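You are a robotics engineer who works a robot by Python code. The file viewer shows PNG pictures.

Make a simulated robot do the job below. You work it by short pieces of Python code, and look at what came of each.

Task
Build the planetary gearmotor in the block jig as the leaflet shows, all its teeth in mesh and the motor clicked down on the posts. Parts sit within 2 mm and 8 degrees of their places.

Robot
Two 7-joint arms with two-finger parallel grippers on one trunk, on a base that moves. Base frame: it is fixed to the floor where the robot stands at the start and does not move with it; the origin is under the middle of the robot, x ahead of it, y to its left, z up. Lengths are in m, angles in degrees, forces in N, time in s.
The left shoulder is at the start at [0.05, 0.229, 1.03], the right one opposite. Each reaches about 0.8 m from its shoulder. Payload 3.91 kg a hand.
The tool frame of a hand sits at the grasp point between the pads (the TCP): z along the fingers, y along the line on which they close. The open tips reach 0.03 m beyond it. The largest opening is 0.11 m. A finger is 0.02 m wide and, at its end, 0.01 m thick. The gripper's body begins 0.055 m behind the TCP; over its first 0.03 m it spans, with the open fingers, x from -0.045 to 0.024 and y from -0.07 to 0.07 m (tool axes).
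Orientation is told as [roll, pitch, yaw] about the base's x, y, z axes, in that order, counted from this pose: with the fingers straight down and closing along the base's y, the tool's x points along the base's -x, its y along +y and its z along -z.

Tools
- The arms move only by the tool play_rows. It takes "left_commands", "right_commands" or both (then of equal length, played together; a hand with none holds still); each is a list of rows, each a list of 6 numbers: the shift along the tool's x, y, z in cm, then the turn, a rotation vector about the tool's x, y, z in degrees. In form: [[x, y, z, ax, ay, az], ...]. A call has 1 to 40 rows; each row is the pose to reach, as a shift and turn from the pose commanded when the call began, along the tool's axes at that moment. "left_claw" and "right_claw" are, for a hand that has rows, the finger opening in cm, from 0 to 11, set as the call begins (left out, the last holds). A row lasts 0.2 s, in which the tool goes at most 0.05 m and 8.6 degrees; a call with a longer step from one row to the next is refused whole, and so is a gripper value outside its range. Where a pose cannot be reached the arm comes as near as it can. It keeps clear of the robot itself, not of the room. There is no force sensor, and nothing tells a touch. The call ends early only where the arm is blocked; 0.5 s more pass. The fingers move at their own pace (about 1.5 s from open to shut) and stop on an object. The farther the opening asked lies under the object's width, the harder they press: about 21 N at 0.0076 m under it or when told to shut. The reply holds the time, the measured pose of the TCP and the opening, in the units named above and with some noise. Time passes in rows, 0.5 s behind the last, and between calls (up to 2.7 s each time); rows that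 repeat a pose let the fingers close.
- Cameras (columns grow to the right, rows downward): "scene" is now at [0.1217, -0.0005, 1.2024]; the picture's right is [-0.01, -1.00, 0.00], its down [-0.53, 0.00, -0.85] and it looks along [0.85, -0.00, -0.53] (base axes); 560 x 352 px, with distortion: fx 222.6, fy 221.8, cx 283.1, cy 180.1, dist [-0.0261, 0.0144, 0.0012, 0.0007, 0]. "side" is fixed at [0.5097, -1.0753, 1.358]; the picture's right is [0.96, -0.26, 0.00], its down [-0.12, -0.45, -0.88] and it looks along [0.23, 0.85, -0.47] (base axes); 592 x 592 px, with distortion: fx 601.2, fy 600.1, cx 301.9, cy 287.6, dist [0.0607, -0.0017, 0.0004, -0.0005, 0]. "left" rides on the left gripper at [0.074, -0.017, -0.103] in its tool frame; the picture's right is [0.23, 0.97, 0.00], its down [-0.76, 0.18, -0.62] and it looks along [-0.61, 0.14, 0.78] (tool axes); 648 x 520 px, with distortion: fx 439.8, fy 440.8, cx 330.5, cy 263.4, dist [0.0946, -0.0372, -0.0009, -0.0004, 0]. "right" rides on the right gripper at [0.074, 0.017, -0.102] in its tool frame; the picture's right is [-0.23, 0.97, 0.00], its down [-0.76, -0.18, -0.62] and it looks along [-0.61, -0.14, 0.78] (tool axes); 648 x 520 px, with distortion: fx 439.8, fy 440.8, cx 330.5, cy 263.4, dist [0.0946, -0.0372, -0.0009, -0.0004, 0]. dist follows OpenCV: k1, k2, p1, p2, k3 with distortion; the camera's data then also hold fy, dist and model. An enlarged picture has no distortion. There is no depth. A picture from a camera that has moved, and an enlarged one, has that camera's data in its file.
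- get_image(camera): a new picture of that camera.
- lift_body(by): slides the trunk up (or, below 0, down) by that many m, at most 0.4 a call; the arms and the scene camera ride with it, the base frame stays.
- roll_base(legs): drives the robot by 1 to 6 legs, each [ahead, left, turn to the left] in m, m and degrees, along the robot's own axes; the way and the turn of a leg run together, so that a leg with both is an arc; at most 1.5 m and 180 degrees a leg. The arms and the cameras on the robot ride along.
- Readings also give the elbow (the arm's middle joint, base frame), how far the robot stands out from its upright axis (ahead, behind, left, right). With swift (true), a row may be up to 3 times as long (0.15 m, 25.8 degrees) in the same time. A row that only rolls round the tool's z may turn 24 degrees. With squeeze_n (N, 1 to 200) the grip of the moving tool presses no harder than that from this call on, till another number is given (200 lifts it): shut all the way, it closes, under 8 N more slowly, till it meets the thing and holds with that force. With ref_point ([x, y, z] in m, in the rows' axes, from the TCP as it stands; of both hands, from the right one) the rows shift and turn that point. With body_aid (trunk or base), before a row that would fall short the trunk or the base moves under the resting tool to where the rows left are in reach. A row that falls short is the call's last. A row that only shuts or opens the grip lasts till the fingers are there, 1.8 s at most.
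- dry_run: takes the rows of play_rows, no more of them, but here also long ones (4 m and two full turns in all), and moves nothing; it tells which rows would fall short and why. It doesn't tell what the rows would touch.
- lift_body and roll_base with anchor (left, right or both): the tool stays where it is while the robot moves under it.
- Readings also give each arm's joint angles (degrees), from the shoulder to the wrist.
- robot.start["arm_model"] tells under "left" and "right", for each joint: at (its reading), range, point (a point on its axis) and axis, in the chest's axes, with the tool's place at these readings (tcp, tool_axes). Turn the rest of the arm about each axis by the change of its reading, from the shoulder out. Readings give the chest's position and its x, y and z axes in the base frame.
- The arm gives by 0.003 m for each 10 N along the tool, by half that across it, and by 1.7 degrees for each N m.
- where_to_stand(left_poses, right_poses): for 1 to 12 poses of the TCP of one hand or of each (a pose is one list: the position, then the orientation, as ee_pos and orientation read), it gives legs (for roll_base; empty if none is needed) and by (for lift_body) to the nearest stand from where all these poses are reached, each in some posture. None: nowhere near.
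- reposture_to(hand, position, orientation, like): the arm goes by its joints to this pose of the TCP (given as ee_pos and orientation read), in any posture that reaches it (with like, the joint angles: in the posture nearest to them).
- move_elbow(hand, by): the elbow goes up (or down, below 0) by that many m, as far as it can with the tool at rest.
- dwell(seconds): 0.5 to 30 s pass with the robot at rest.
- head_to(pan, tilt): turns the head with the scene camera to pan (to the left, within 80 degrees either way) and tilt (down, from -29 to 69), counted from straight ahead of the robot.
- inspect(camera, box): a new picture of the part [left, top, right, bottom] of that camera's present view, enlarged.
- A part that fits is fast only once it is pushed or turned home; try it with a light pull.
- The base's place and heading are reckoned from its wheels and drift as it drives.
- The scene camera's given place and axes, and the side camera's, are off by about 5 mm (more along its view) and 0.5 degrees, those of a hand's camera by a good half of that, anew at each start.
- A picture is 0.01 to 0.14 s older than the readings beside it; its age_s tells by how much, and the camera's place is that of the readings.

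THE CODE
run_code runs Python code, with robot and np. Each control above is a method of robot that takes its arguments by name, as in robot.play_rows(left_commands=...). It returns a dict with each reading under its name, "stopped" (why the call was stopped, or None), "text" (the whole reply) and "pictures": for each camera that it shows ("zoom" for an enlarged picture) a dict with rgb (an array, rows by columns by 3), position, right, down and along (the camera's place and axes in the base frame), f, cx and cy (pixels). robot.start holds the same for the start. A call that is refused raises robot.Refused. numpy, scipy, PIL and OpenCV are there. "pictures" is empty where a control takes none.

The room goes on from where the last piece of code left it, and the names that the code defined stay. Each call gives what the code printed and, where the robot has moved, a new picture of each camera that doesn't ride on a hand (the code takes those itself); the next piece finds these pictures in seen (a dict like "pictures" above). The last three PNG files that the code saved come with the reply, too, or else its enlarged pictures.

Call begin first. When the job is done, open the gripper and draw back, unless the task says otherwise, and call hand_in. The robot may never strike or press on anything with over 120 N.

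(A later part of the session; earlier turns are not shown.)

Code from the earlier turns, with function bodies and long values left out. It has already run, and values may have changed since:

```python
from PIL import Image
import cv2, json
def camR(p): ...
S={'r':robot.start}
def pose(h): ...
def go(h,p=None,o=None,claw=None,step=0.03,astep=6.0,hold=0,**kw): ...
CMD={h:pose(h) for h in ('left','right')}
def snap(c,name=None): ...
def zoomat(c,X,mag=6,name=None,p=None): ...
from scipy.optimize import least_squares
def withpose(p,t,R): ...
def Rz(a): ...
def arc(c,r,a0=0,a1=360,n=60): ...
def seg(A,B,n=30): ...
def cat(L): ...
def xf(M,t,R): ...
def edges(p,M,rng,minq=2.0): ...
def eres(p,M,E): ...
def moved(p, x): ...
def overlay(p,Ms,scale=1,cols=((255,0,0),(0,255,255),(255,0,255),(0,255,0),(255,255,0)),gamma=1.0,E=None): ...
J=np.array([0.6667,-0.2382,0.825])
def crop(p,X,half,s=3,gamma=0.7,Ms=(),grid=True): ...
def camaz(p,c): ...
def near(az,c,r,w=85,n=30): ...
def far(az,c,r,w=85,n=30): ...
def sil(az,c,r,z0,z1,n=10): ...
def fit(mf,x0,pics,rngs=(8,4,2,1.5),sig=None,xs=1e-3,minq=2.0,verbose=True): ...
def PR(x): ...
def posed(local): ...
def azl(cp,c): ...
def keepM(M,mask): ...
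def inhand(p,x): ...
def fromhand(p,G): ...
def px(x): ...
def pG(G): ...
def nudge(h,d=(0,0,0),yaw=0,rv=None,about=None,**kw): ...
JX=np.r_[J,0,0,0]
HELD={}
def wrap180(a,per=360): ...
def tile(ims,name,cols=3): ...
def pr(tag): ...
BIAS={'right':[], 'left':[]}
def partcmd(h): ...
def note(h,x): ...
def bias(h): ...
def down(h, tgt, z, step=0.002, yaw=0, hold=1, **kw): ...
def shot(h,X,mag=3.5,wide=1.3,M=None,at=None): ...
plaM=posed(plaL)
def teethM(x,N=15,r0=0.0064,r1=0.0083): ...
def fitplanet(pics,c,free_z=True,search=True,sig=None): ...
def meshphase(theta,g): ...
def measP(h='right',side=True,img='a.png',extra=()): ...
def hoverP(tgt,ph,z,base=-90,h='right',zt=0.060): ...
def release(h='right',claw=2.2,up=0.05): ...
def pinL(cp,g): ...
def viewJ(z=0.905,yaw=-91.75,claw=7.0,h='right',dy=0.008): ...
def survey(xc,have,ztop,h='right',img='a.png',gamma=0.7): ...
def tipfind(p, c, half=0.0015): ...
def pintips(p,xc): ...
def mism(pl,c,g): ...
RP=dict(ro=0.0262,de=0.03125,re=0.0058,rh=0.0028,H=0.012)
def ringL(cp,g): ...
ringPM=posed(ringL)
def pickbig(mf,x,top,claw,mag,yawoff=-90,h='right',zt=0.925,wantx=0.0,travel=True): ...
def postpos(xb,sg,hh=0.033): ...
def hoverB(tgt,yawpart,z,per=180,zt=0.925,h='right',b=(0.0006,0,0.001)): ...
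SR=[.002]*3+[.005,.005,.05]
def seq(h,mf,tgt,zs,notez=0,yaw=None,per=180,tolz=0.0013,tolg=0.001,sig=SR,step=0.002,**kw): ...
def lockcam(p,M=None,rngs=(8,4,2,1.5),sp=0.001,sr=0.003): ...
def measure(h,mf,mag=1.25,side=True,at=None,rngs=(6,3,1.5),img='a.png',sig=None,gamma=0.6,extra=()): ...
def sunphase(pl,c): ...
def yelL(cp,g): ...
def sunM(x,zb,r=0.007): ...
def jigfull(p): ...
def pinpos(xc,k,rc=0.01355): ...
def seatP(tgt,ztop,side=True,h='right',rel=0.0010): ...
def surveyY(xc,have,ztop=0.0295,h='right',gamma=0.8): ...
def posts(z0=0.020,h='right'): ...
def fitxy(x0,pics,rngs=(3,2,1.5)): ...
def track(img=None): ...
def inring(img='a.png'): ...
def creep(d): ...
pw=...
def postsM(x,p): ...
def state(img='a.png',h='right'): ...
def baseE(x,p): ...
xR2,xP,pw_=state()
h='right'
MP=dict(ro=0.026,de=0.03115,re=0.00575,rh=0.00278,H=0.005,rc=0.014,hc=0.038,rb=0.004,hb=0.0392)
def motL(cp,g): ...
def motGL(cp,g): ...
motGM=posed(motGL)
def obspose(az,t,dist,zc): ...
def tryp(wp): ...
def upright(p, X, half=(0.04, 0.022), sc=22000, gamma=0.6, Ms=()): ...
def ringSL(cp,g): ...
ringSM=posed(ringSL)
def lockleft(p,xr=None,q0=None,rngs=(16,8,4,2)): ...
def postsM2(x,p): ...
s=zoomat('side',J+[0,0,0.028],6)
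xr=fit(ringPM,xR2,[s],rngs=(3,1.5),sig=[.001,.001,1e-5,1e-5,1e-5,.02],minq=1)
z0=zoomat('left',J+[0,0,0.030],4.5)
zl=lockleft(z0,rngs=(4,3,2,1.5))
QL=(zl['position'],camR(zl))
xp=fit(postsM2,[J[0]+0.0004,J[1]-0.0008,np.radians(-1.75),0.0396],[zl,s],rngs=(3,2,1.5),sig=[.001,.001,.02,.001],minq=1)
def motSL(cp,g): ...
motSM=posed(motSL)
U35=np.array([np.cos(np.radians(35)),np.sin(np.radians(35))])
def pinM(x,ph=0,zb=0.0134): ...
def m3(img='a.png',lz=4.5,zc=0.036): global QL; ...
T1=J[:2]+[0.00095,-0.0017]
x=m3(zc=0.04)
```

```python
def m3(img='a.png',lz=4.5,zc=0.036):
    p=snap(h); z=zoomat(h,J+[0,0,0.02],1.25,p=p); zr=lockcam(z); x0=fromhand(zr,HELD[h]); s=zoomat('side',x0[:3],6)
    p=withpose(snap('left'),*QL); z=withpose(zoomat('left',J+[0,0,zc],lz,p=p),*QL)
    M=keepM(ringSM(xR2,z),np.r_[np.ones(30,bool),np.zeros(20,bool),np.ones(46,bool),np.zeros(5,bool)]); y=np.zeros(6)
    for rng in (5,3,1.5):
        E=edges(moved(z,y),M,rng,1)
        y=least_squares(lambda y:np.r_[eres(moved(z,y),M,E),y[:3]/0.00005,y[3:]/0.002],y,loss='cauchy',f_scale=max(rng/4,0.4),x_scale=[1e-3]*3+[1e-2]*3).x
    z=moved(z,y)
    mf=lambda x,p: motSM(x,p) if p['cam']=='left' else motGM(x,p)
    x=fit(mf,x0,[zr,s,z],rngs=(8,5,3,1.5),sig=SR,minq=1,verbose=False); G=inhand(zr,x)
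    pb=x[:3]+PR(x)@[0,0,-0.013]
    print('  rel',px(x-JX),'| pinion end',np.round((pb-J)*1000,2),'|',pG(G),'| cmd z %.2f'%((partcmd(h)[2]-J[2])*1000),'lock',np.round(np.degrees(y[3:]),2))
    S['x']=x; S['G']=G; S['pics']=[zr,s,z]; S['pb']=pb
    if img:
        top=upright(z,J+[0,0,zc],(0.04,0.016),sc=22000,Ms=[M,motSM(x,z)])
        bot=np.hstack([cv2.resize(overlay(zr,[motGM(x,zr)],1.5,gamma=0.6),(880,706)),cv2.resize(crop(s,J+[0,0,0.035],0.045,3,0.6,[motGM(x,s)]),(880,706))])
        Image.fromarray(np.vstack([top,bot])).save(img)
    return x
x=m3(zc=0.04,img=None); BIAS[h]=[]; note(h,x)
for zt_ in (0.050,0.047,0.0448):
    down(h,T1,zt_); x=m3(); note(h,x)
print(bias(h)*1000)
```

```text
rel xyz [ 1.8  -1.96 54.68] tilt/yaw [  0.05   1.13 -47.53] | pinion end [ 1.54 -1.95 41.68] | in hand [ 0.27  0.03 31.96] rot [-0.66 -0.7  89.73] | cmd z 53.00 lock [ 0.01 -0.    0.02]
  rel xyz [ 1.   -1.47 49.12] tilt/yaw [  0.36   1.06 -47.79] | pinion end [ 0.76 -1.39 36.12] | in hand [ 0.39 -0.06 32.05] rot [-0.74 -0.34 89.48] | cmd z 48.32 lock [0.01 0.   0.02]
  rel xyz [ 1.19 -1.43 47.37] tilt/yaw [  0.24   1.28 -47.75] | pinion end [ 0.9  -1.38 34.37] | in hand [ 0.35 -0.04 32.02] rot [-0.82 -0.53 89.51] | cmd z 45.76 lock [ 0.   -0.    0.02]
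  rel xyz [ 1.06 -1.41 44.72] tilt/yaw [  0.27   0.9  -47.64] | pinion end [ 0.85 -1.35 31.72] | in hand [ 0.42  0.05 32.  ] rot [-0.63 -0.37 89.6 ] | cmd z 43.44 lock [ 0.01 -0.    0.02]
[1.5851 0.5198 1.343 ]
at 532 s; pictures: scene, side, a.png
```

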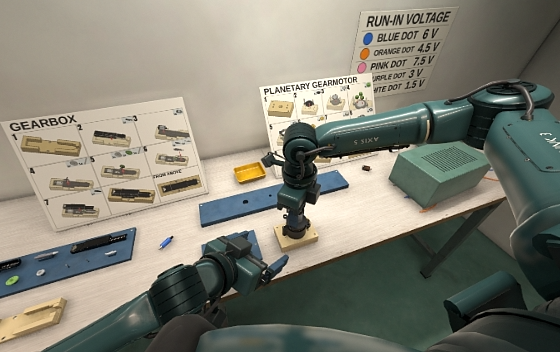

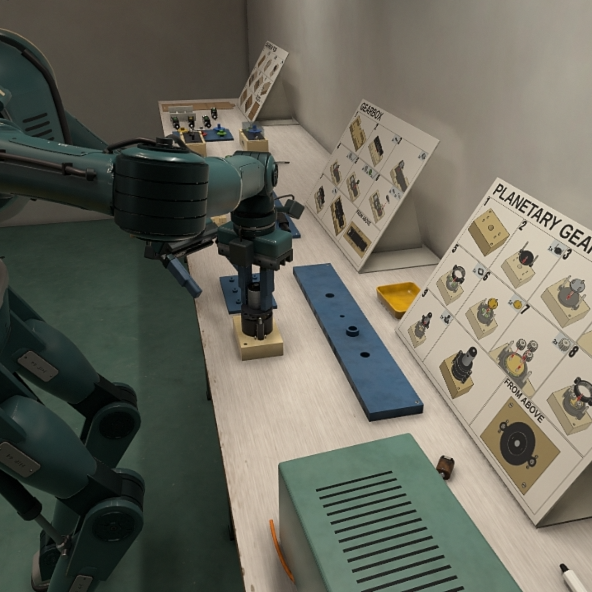

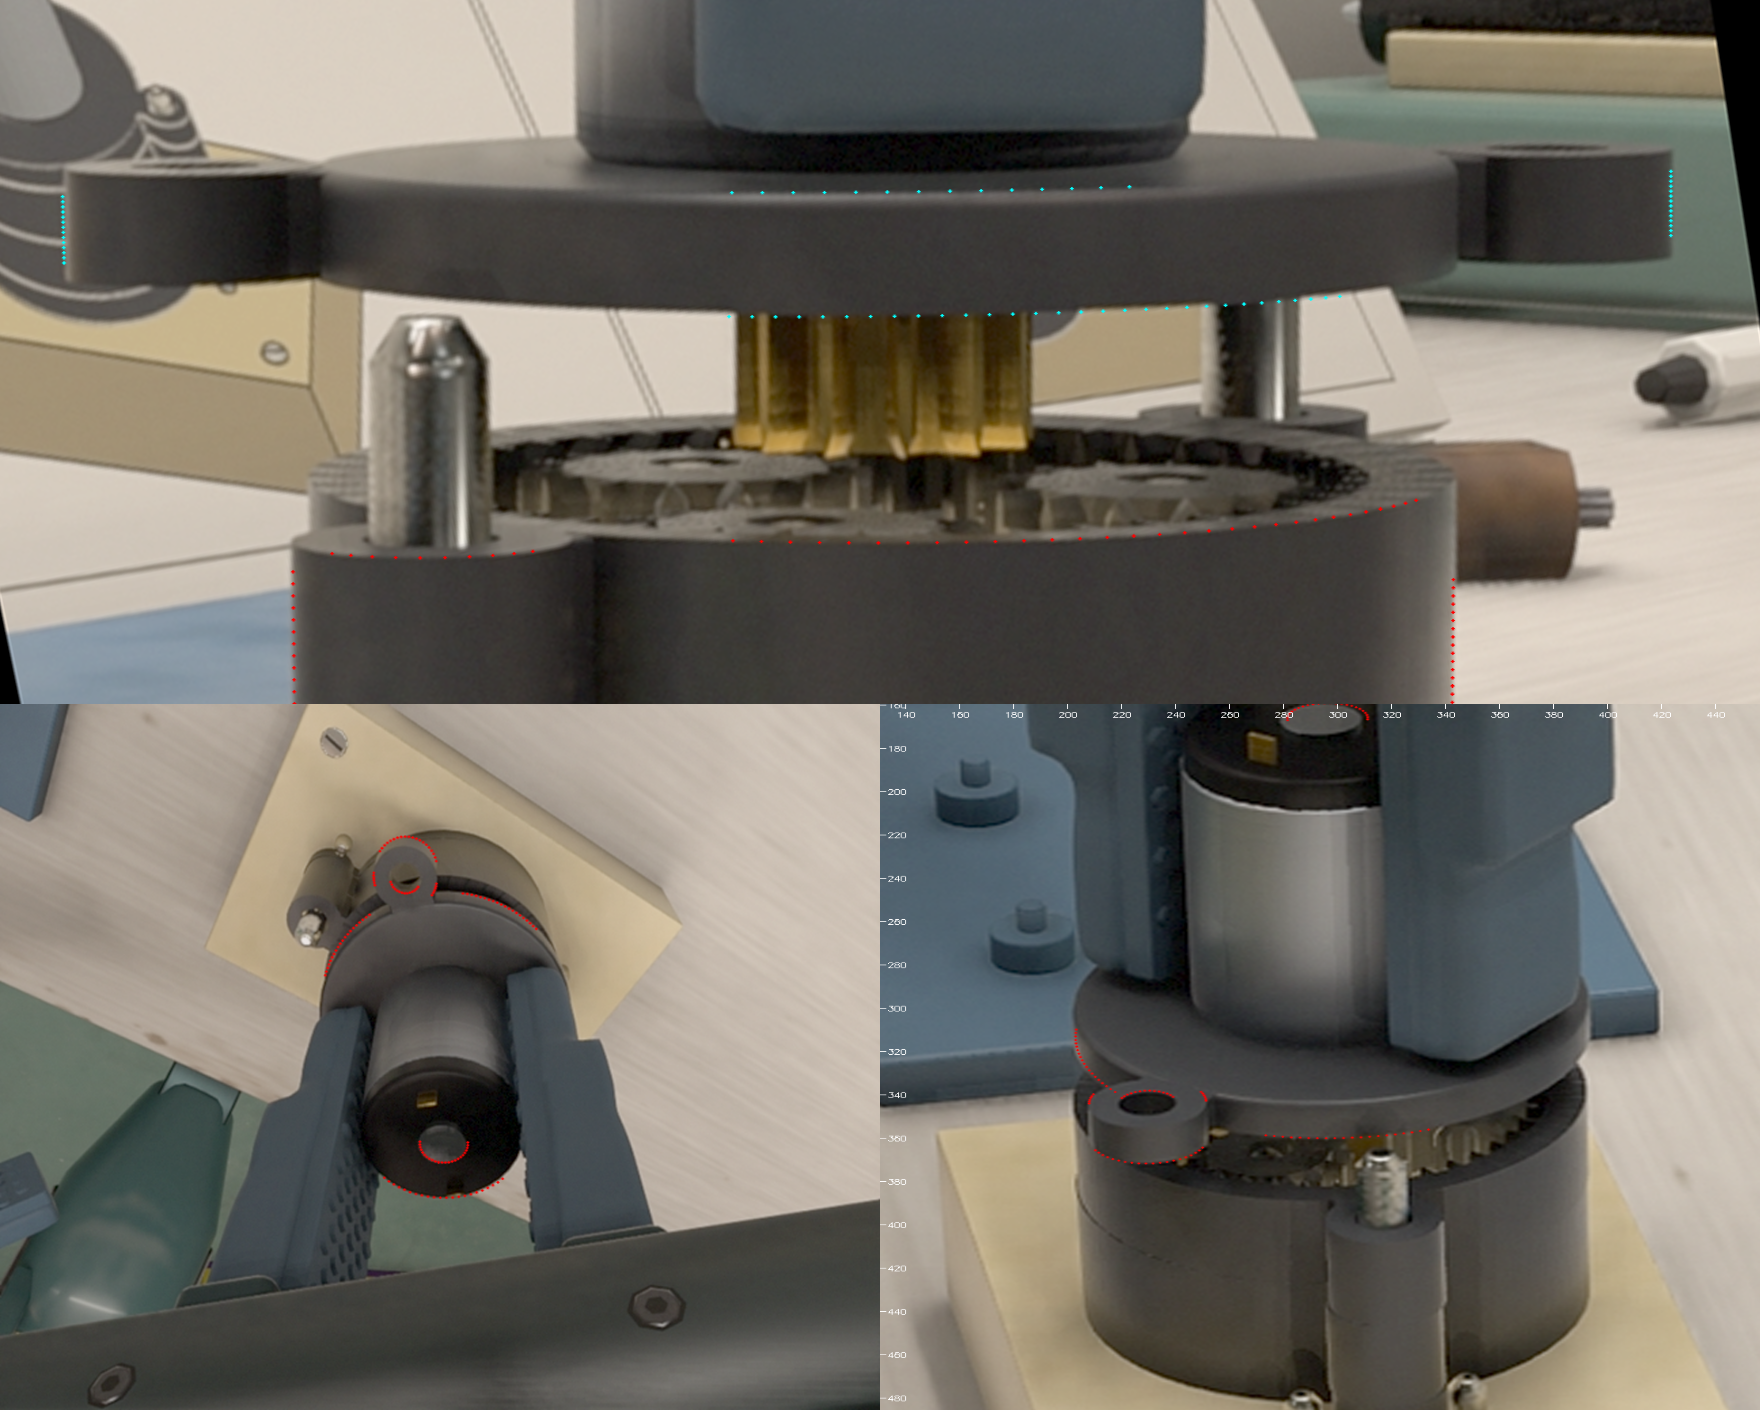

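```python
MP['H']=0.0052
def motSL(cp,g):
    P=MP; o=np.zeros(3); az=azl(cp,o); b=np.array([0,0,-0.0051]); D=np.hypot(*cp[:2]); L=[]
    rt=np.array([-np.sin(np.radians(az)),np.cos(np.radians(az)),0]); fw=-np.r_[cp[:2]/D,0]
    L+=[arc(b,P['ro'],az-15,az+55,30)]
    for sg in (1,-1):
        best=None
        for c,r in ((o,P['ro']),(np.array([0,P['de'],0]),P['re']),(np.array([0,-P['de'],0]),P['re'])):
            a=azl(cp,c)+sg*np.degrees(np.arccos(r/np.hypot(*(cp-c)[:2]))); q=c+r*np.array([np.cos(np.radians(a)),np.sin(np.radians(a)),0])
            v=sg*(q@rt)/(D+q@fw)
            if best is None or v>best[0]: best=(v,q)
        L.append(seg(best[1]+[0,0,-0.0042],best[1]+[0,0,-0.001],14))
        c=np.array([0,sg*P['de'],0]); L.append(near(azl(cp,c),c+b,P['re'],40,8))
    return cat(L)
motSM=posed(motSL)
x=m3()
```

```text
rel xyz [ 1.06 -1.43 44.66] tilt/yaw [  0.05   0.74 -47.61] | pinion end [ 0.89 -1.42 31.66] | in hand [ 0.41  0.07 32.05] rot [-0.36 -0.4  89.63] | cmd z 43.44 lock [ 0.01 -0.    0.02]
at 532 s; pictures: a.png
```

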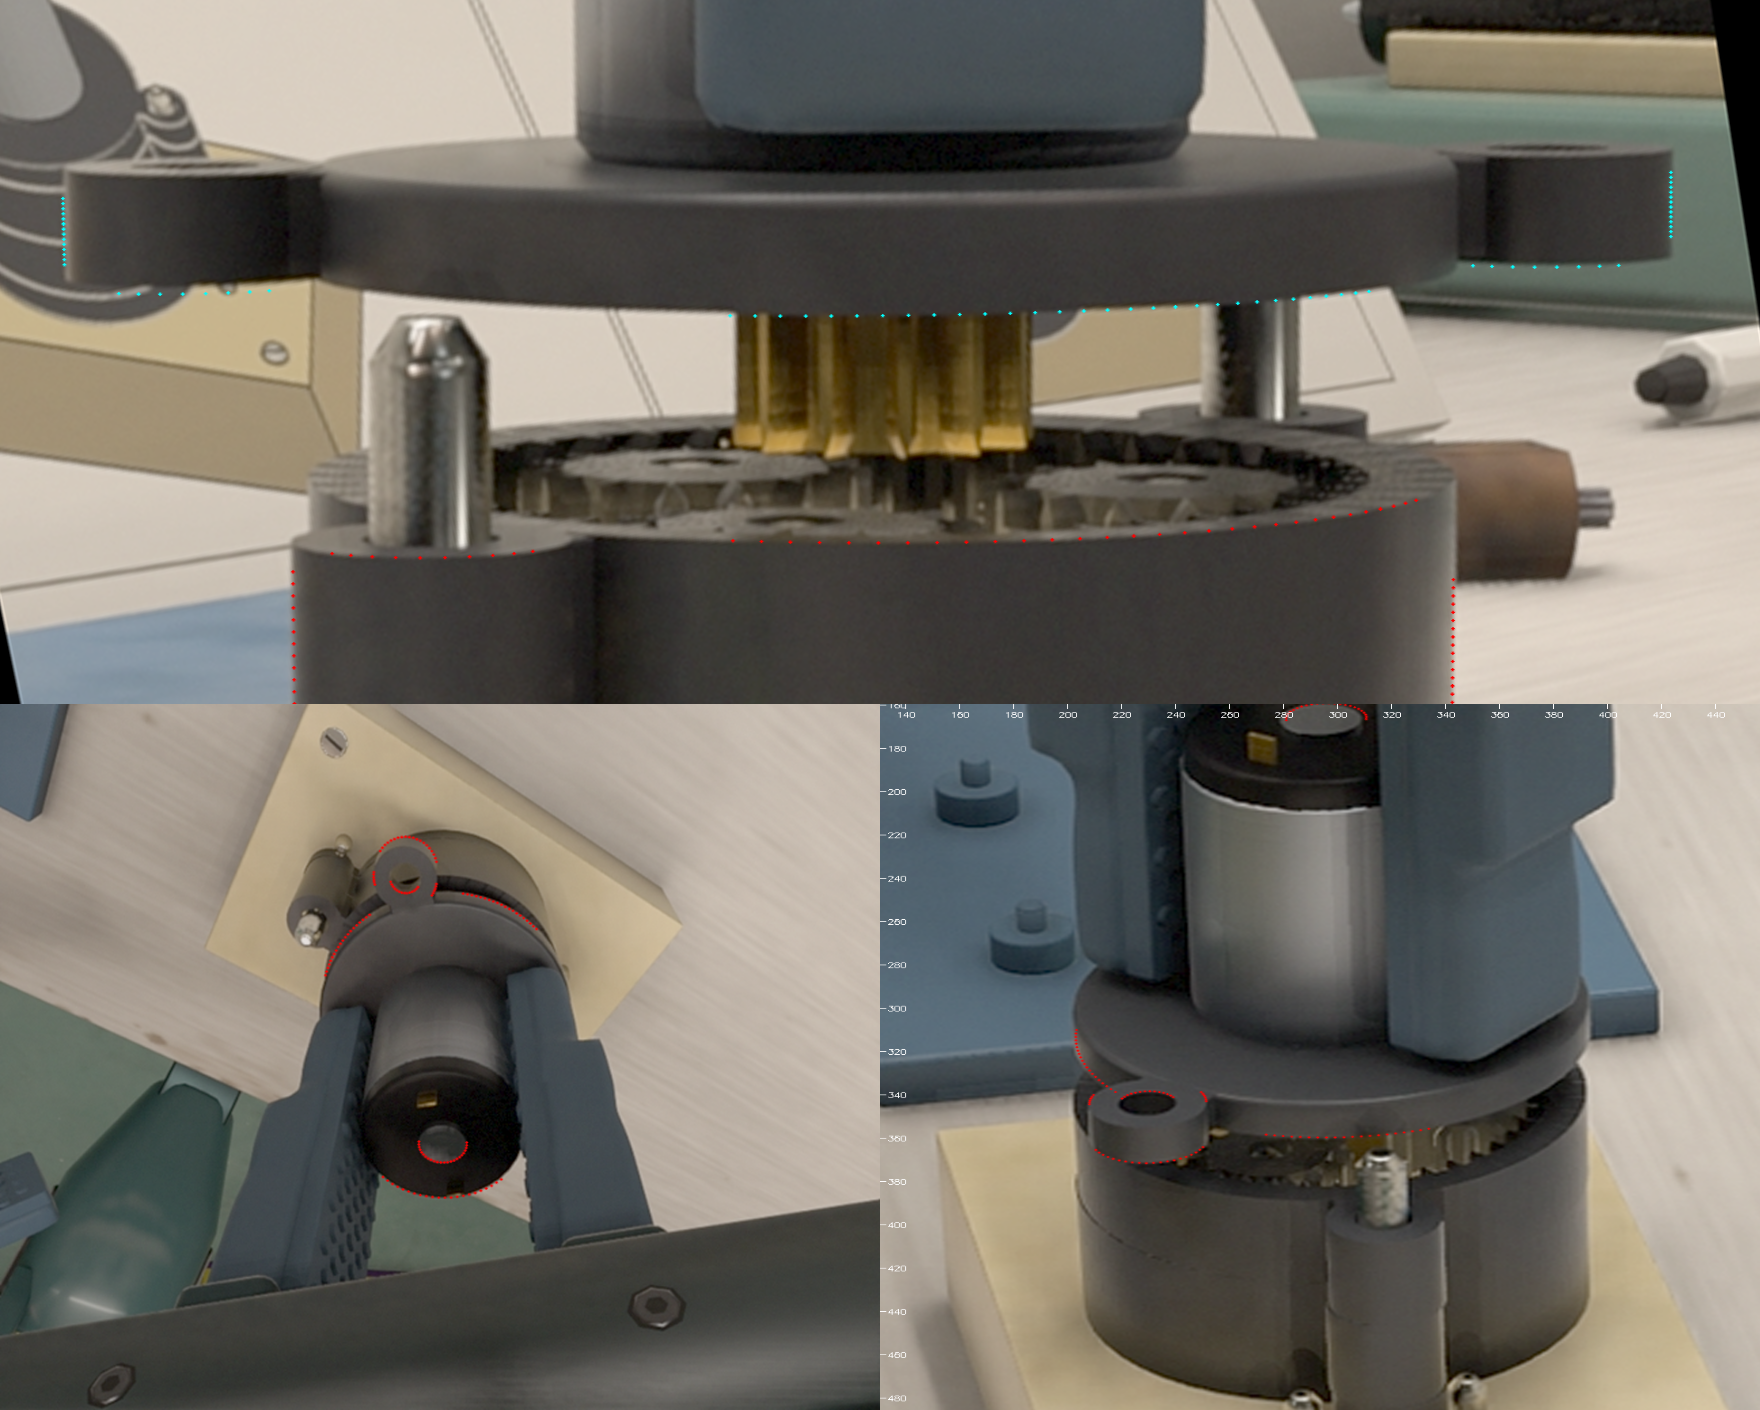

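```python
SR0=list(SR); SR=[0.002,0.002,0.002,0.0004,0.0004,0.05]
x=m3(img=None); BIAS[h][-1]=x[:3]-partcmd(h)
for zt_ in (0.0436,0.0427,0.0419):
    down(h,T1,zt_,step=0.0005); x=m3(lz=6,zc=0.034)
    if zt_>0.043: note(h,x)
    if x[2]-J[2]-zt_>0.0008: print('lag'); break
Image.fromarray(upright(S['pics'][2],J+[0,0,0.033],(0.027,0.010),sc=33000,gamma=0.45)).save('b.png')
```

```text
rel xyz [ 1.06 -1.45 44.67] tilt/yaw [ -0.02   0.77 -47.56] | pinion end [ 0.89 -1.45 31.67] | in hand [ 0.4   0.08 32.04] rot [-0.33 -0.47 89.68] | cmd z 43.44 lock [ 0.01 -0.    0.02]
  rel xyz [ 0.21 -1.87 43.99] tilt/yaw [  0.42   0.27 -47.96] | pinion end [ 0.15 -1.78 30.99] | in hand [ 0.72  0.02 32.08] rot [-0.3   0.19 89.31] | cmd z 42.27 lock [0.01 0.   0.04]
  rel xyz [ 0.18 -2.1  42.36] tilt/yaw [  0.42   0.37 -47.92] | pinion end [ 0.1  -2.01 29.36] | in hand [ 0.66  0.01 32.06] rot [-0.34 -0.01 89.36] | cmd z 41.29 lock [ 0.01 -0.    0.04]
  rel xyz [ 0.81 -2.62 42.46] tilt/yaw [  0.08   0.65 -47.66] | pinion end [ 0.66 -2.6  29.46] | in hand [ 0.44  0.04 32.06] rot [-0.27 -0.41 89.63] | cmd z 40.49 lock [ 0.   -0.02 -0.02]
at 535 s; pictures: scene, side, a.png, b.png
```

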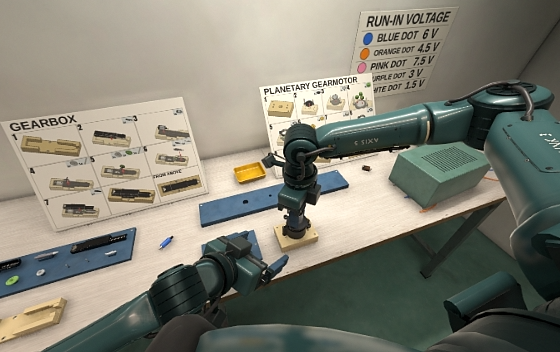

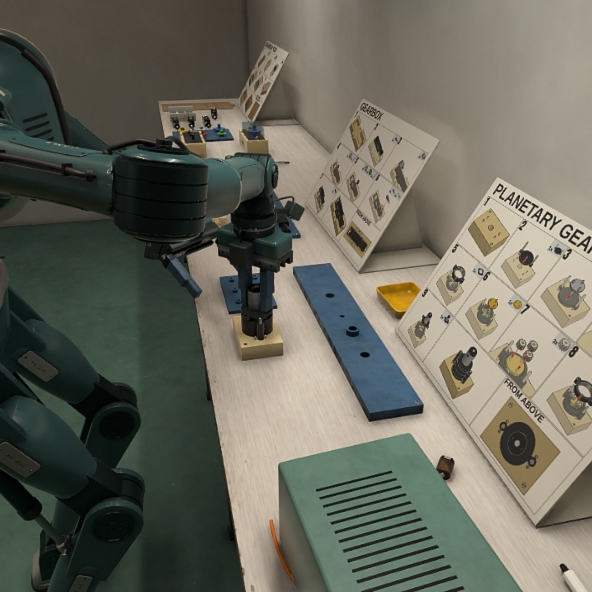

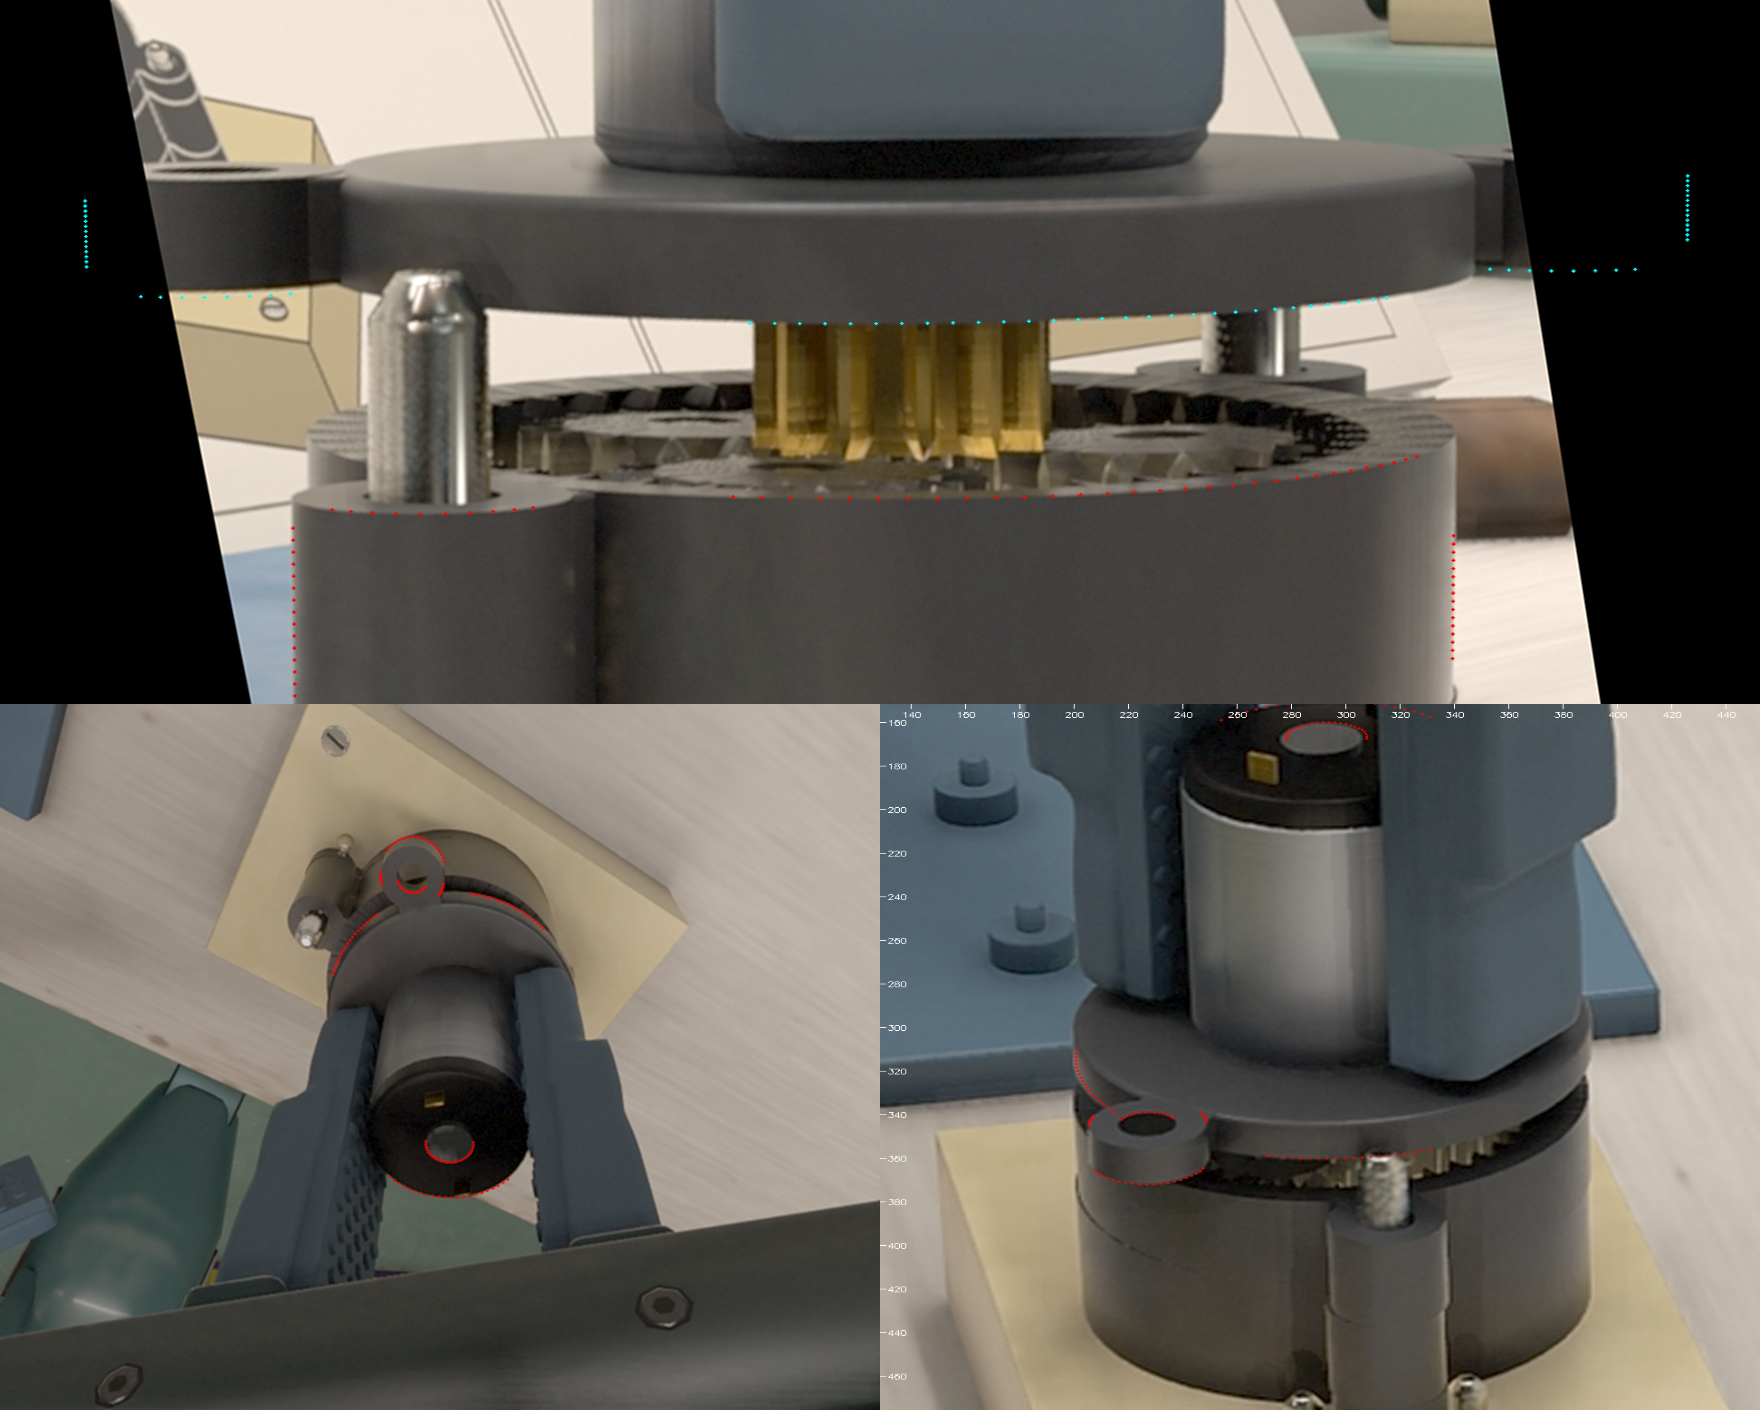

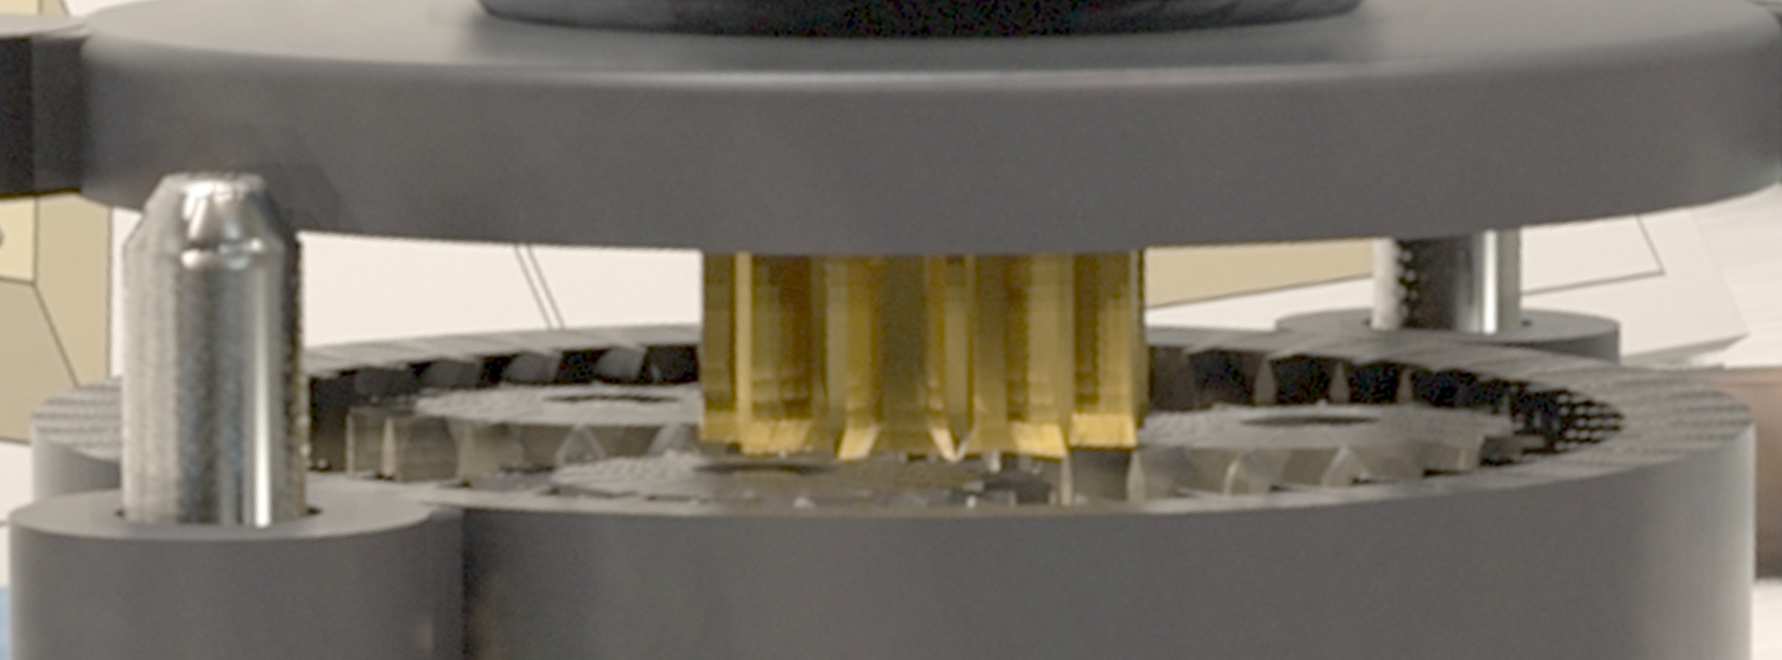

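```python
nudge(h,[0,0,0.003],step=0.001,hold=1,quiet=True); x=m3(img=None,lz=4.5,zc=0.034)
Image.fromarray(upright(S['pics'][2],J+[0,0,0.033],(0.027,0.010),sc=33000,gamma=0.45)).save('b.png')
def aside(z=0.062,d=0.04):
    p,R=CMD[h]; zc=J[2]+z+0.031; go(h,[p[0],p[1],zc],step=0.006,quiet=True)
    go(h,np.r_[J[:2],zc]-R[:,0]*d,step=0.012,hold=1,quiet=True)
aside()
def state2(img='a.png'):
    n=shot(h,J+[0,0,0.030],2.6); s=zoomat('side',J+[0,0,0.028],6)
    xr=fit(ringPM,np.r_[xR2[:3],0,0,xR2[5]],[n],rngs=(8,5,3,1.5),sig=[.002,.002,1e-5,1e-5,1e-5,.05],minq=1,verbose=False)
    out={}
    for k in range(3): out[k]=fitplanet([n],np.r_[pw[k][:2],J[2]+0.0296],free_z=False)
    Q=np.array([out[k][:2] for k in range(3)]); g=np.degrees(xr[5])
    th=np.degrees(np.arctan2(*(Q-xr[:2]).T[::-1])); mm=np.array(mism(out,xr,g))
    print('ring',px(xr-JX),'planets',np.round((Q-J[:2])*1000,2).tolist(),'ph',[round(np.degrees(out[k][5]),1) for k in range(3)])
    print('centre',np.round((Q.mean(0)-J[:2])*1000,2),'radii',np.round(np.linalg.norm(Q-xr[:2],axis=1)*1000,2),'angles',np.round(wrap180(th,120),1),'ring mismatch',mm,'pinion phases (unwrapped, about ring centre)',np.round(4.5*wrap180(th,120)-3.5*g-1.25*mm,1))
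    Ms=lambda p:[cat([plaM(out[k],p) for k in range(3)]+[teethM(out[k]) for k in range(3)]),ringPM(xr,p)]
    if img: tile([overlay(n,Ms(n),1.4,gamma=0.6),crop(s,J+[0,0,0.02],0.045,3,0.6,Ms(s))],img)
    pw.update(out); return xr,out
xr,out=state2()
```

```text
rel xyz [ 0.85 -2.65 45.07] tilt/yaw [  0.     0.83 -47.52] | pinion end [ 0.66 -2.65 32.07] | in hand [ 0.36  0.07 32.03] rot [-0.41 -0.56 89.75] | cmd z 43.49 lock [ 0.   -0.02 -0.04]
ring xyz [ 0.7  -0.97 30.47] tilt/yaw [ 0.    0.   -1.63] planets [[14.08, -4.34], [-3.27, 11.55], [-7.79, -11.47]] ph [np.float64(-2.2), np.float64(-9.2), np.float64(10.8)]
centre [ 1.01 -1.42] radii [13.8  13.14 13.49] angles [-14.1 -12.4  -9. ] ring mismatch [ 0.9 -3.  -0.8] pinion phases (unwrapped, about ring centre) [-59.  -46.4 -33.6]
at 538 s; pictures: scene, side, b.png, a.png
```

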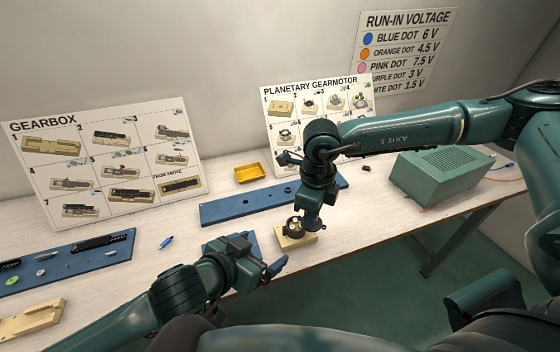

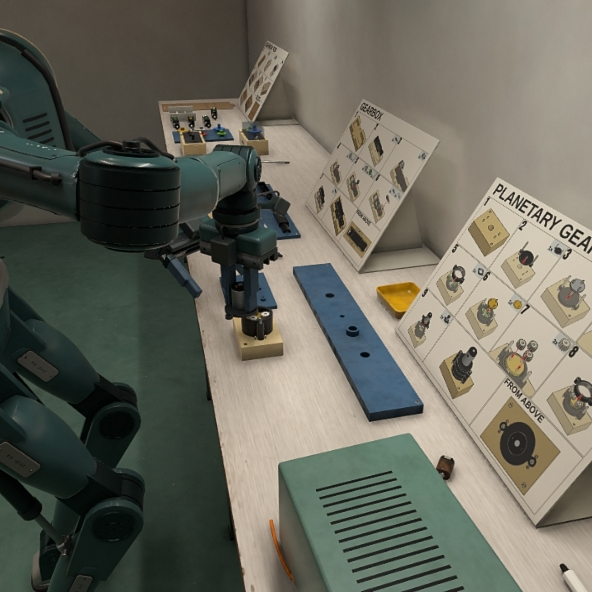

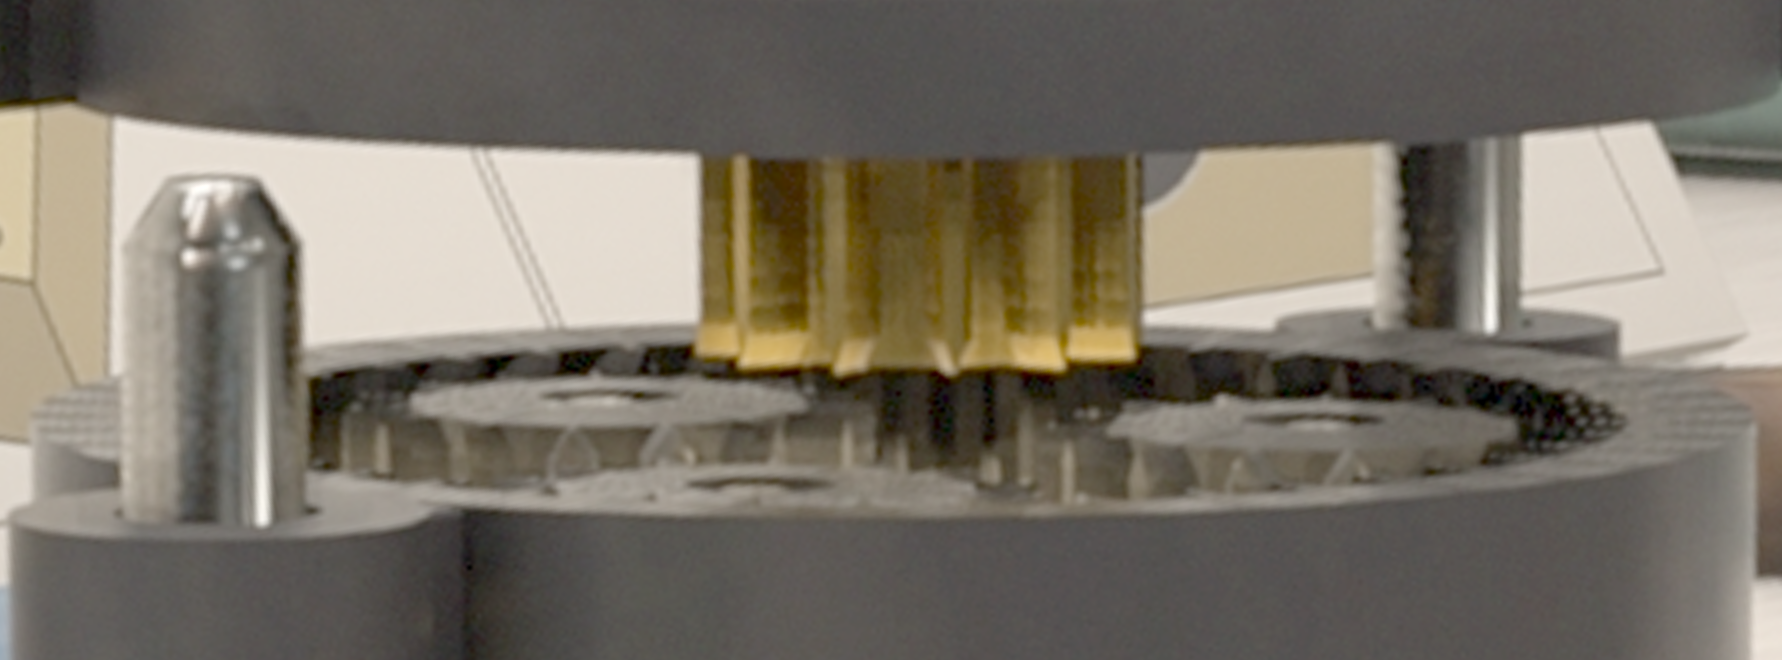

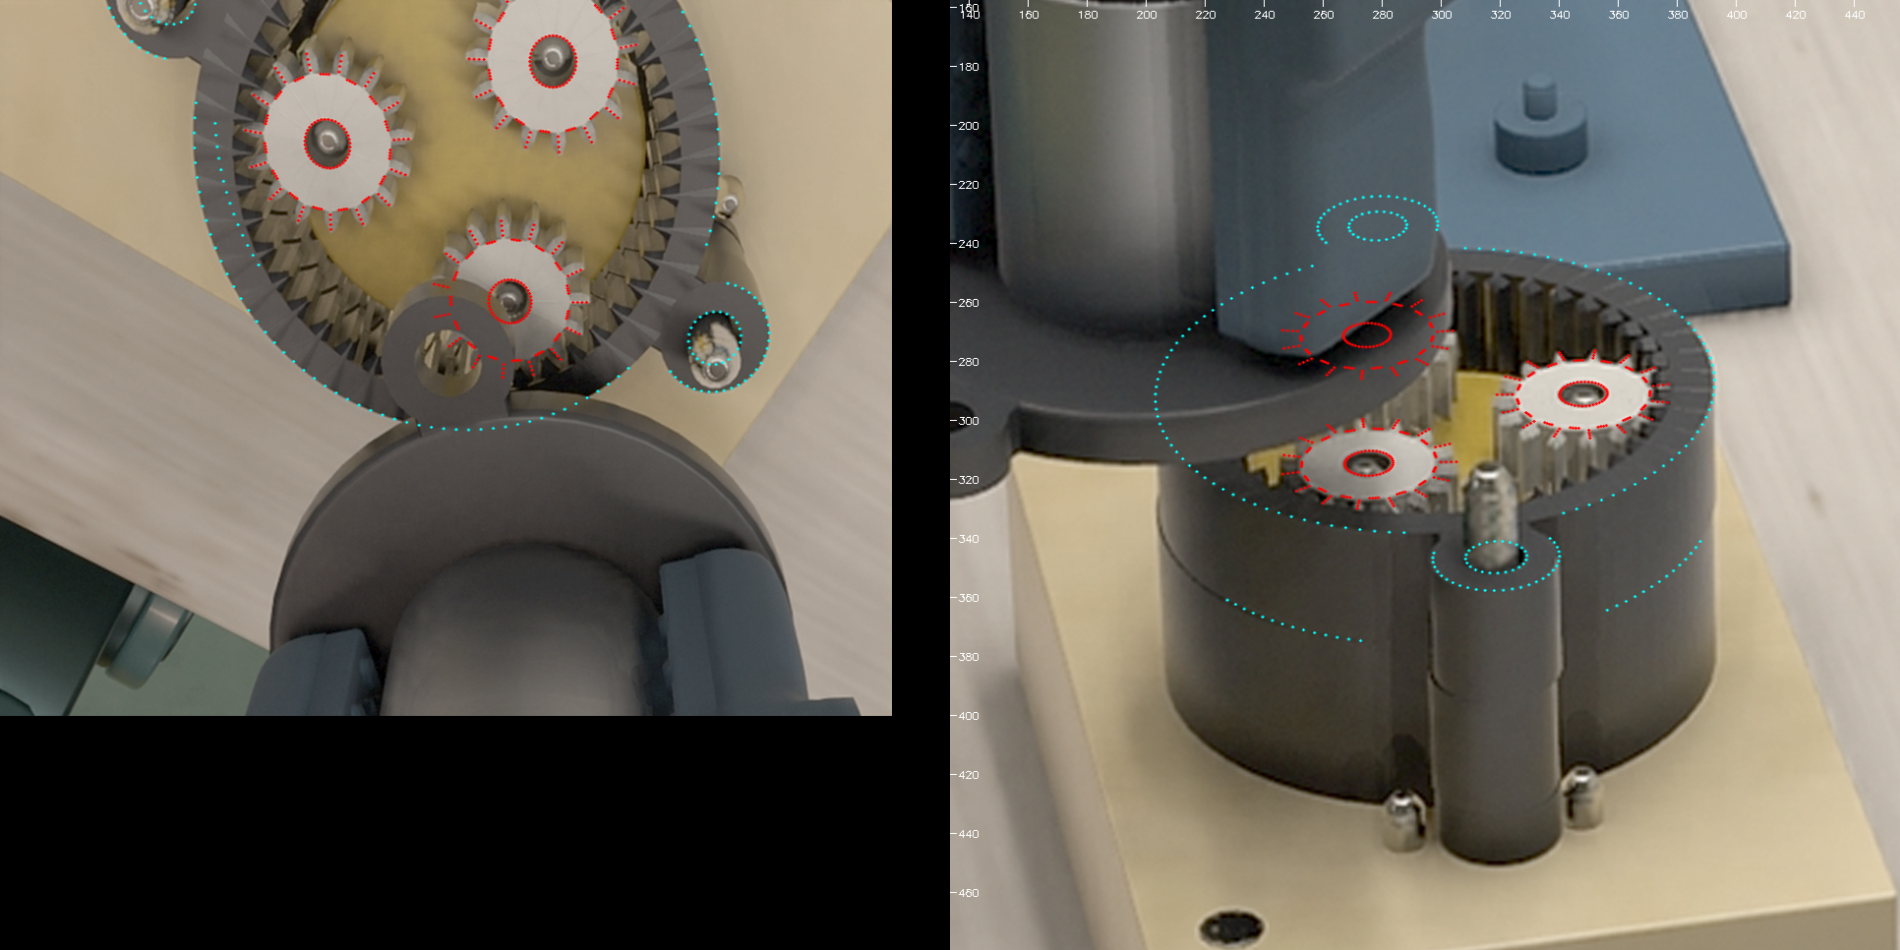

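```python
hoverB(T1,-47.5,0.050,per=360,zt=0.918,b=tuple(bias(h)))
x=m3(img=None)
log=[]
for dz in (-0.002,-0.002,0.002,0.002,-0.002,-0.002,0.002,0.002,0,0,-0.002,-0.002):
    nudge(h,[0,0,dz],step=0.01,hold=0,quiet=True); q=np.array(S['r']['right_joint angles']); pr_=pose(h)[0]-CMD[h][0]
    x=m3(img=None); log.append(x[:3]-partcmd(h)); print('     ',dz,np.round(log[-1]*1000,2),np.round(pr_*1000,1),q)
```

```text
rel xyz [ 1.4  -2.68 50.38] tilt/yaw [ -0.04   0.95 -47.32] | pinion end [ 1.19 -2.69 37.38] | in hand [ 0.27  0.17 32.06] rot [-0.45 -0.61 89.94] | cmd z 48.59 lock [ 0.02 -0.    0.  ]
  rel xyz [ 1.66 -2.56 48.12] tilt/yaw [  0.08   0.41 -47.96] | pinion end [ 1.56 -2.54 35.12] | in hand [ 0.61  0.17 31.95] rot [-0.12 -0.24 89.33] | cmd z 46.59 lock [0.03 0.01 0.01]
      -0.002 [ 2.15 -0.39  1.53] [1.6 0.1 1.8] [  90.4   46.8 -102.9  111.4  -94.3   78.2   22.7]
  rel xyz [ 0.8  -2.16 46.04] tilt/yaw [ -0.04   0.75 -47.57] | pinion end [ 0.63 -2.16 33.04] | in hand [ 0.44  0.08 32.01] rot [-0.3  -0.44 89.69] | cmd z 44.59 lock [0.03 0.   0.  ]
      -0.002 [1.29 0.02 1.45] [ 1.5 -0.1  1.5] [  90.1   46.7 -103.1  111.5  -94.6   78.    22.9]
  rel xyz [ 0.65 -1.71 47.94] tilt/yaw [  0.     0.83 -47.61] | pinion end [ 0.47 -1.71 34.94] | in hand [ 0.36  0.06 32.02] rot [-0.39 -0.54 89.67] | cmd z 46.59 lock [ 0.02 -0.01 -0.01]
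      0.002 [1.14 0.46 1.35] [1.2 0.8 0.8] [  90.3   46.7 -102.9  111.6  -94.4   78.2   23. ]
  rel xyz [ 0.88 -1.83 49.44] tilt/yaw [  0.07   0.8  -47.55] | pinion end [ 0.7  -1.81 36.44] | in hand [ 0.34  0.08 32.06] rot [-0.4  -0.55 89.73] | cmd z 48.59 lock [ 0.02 -0.    0.  ]
      0.002 [1.37 0.35 0.84] [1.7 1.2 1.3] [  90.4   46.7 -102.8  111.6  -94.2   78.4   22.9]
  rel xyz [ 0.94 -1.82 47.8 ] tilt/yaw [ -0.03   0.91 -47.63] | pinion end [ 0.73 -1.83 34.8 ] | in hand [ 0.36  0.06 32.03] rot [-0.43 -0.58 89.63] | cmd z 46.59 lock [0.02 0.   0.01]
      -0.002 [1.43 0.36 1.21] [0.7 0.6 1.3] [  90.2   46.7 -102.9  111.5  -94.4   78.2   22.9]
  rel xyz [ 1.05 -1.76 45.76] tilt/yaw [ -0.01   0.75 -47.52] | pinion end [ 0.88 -1.76 32.76] | in hand [ 0.49  0.08 32.02] rot [-0.33 -0.47 89.73] | cmd z 44.59 lock [ 0.02 -0.    0.  ]
      -0.002 [1.54 0.42 1.17] [1.4 0.1 1.6] [  90.    46.7 -103.   111.4  -94.7   78.    22.9]
  rel xyz [ 1.08 -1.91 47.34] tilt/yaw [  0.12   0.63 -47.57] | pinion end [ 0.94 -1.88 34.34] | in hand [ 0.4   0.08 32.02] rot [-0.29 -0.44 89.71] | cmd z 46.59 lock [ 0.02 -0.    0.  ]
      0.002 [1.57 0.27 0.74] [ 1.8 -0.5  0.9] [  90.2   46.7 -102.9  111.5  -94.5   78.2   22.9]
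  rel xyz [ 1.09 -1.8  49.05] tilt/yaw [  0.16   1.01 -47.62] | pinion end [ 0.86 -1.76 36.05] | in hand [ 0.31  0.03 32.08] rot [-0.67 -0.51 89.63] | cmd z 48.59 lock [ 0.02 -0.    0.  ]
      0.002 [1.58 0.38 0.45] [ 2.2  0.9 -0.5] [  90.3   46.8 -102.7  111.5  -94.3   78.4   22.9]
  rel xyz [ 1.04 -1.86 49.17] tilt/yaw [ -0.06   0.99 -47.57] | pinion end [ 0.81 -1.88 36.17] | in hand [ 0.29  0.07 32.04] rot [-0.48 -0.63 89.68] | cmd z 48.59 lock [ 0.02 -0.    0.  ]
      0 [1.52 0.31 0.57] [ 2.1  0.9 -0.5] [  90.3   46.8 -102.7  111.5  -94.3   78.4   22.9]
  rel xyz [ 1.06 -1.94 49.12] tilt/yaw [ -0.06   1.   -47.5 ] | pinion end [ 0.84 -1.95 36.12] | in hand [ 0.25  0.09 32.06] rot [-0.45 -0.6  89.77] | cmd z 48.59 lock [ 0.02 -0.    0.  ]
      0 [1.55 0.24 0.53] [ 2.2  0.9 -0.5] [  90.3   46.8 -102.7  111.5  -94.3   78.4   22.9]
  rel xyz [ 1.01 -1.96 47.94] tilt/yaw [  0.07   0.66 -47.69] | pinion end [ 0.86 -1.94 34.94] | in hand [ 0.45  0.04 32.01] rot [-0.3  -0.44 89.6 ] | cmd z 46.59 lock [0.02 0.   0.  ]
      -0.002 [1.5  0.22 1.35] [ 0.6 -0.6  2.1] [  90.2   46.7 -102.8  111.5  -94.4   78.3   22.9]
  rel xyz [ 1.04 -2.11 45.31] tilt/yaw [  0.02   0.85 -47.4 ] | pinion end [ 0.85 -2.11 32.32] | in hand [ 0.31  0.15 32.08] rot [-0.38 -0.53 89.87] | cmd z 44.59 lock [0.03 0.   0.01]
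      -0.002 [1.53 0.06 0.72] [0.6 0.7 1.4] [  89.9   46.7 -102.9  111.4  -94.7   78.    22.9]
at 546 s; pictures: scene, side, 1619_zoom.png, 1621_zoom.png, 1623_zoom.png
```

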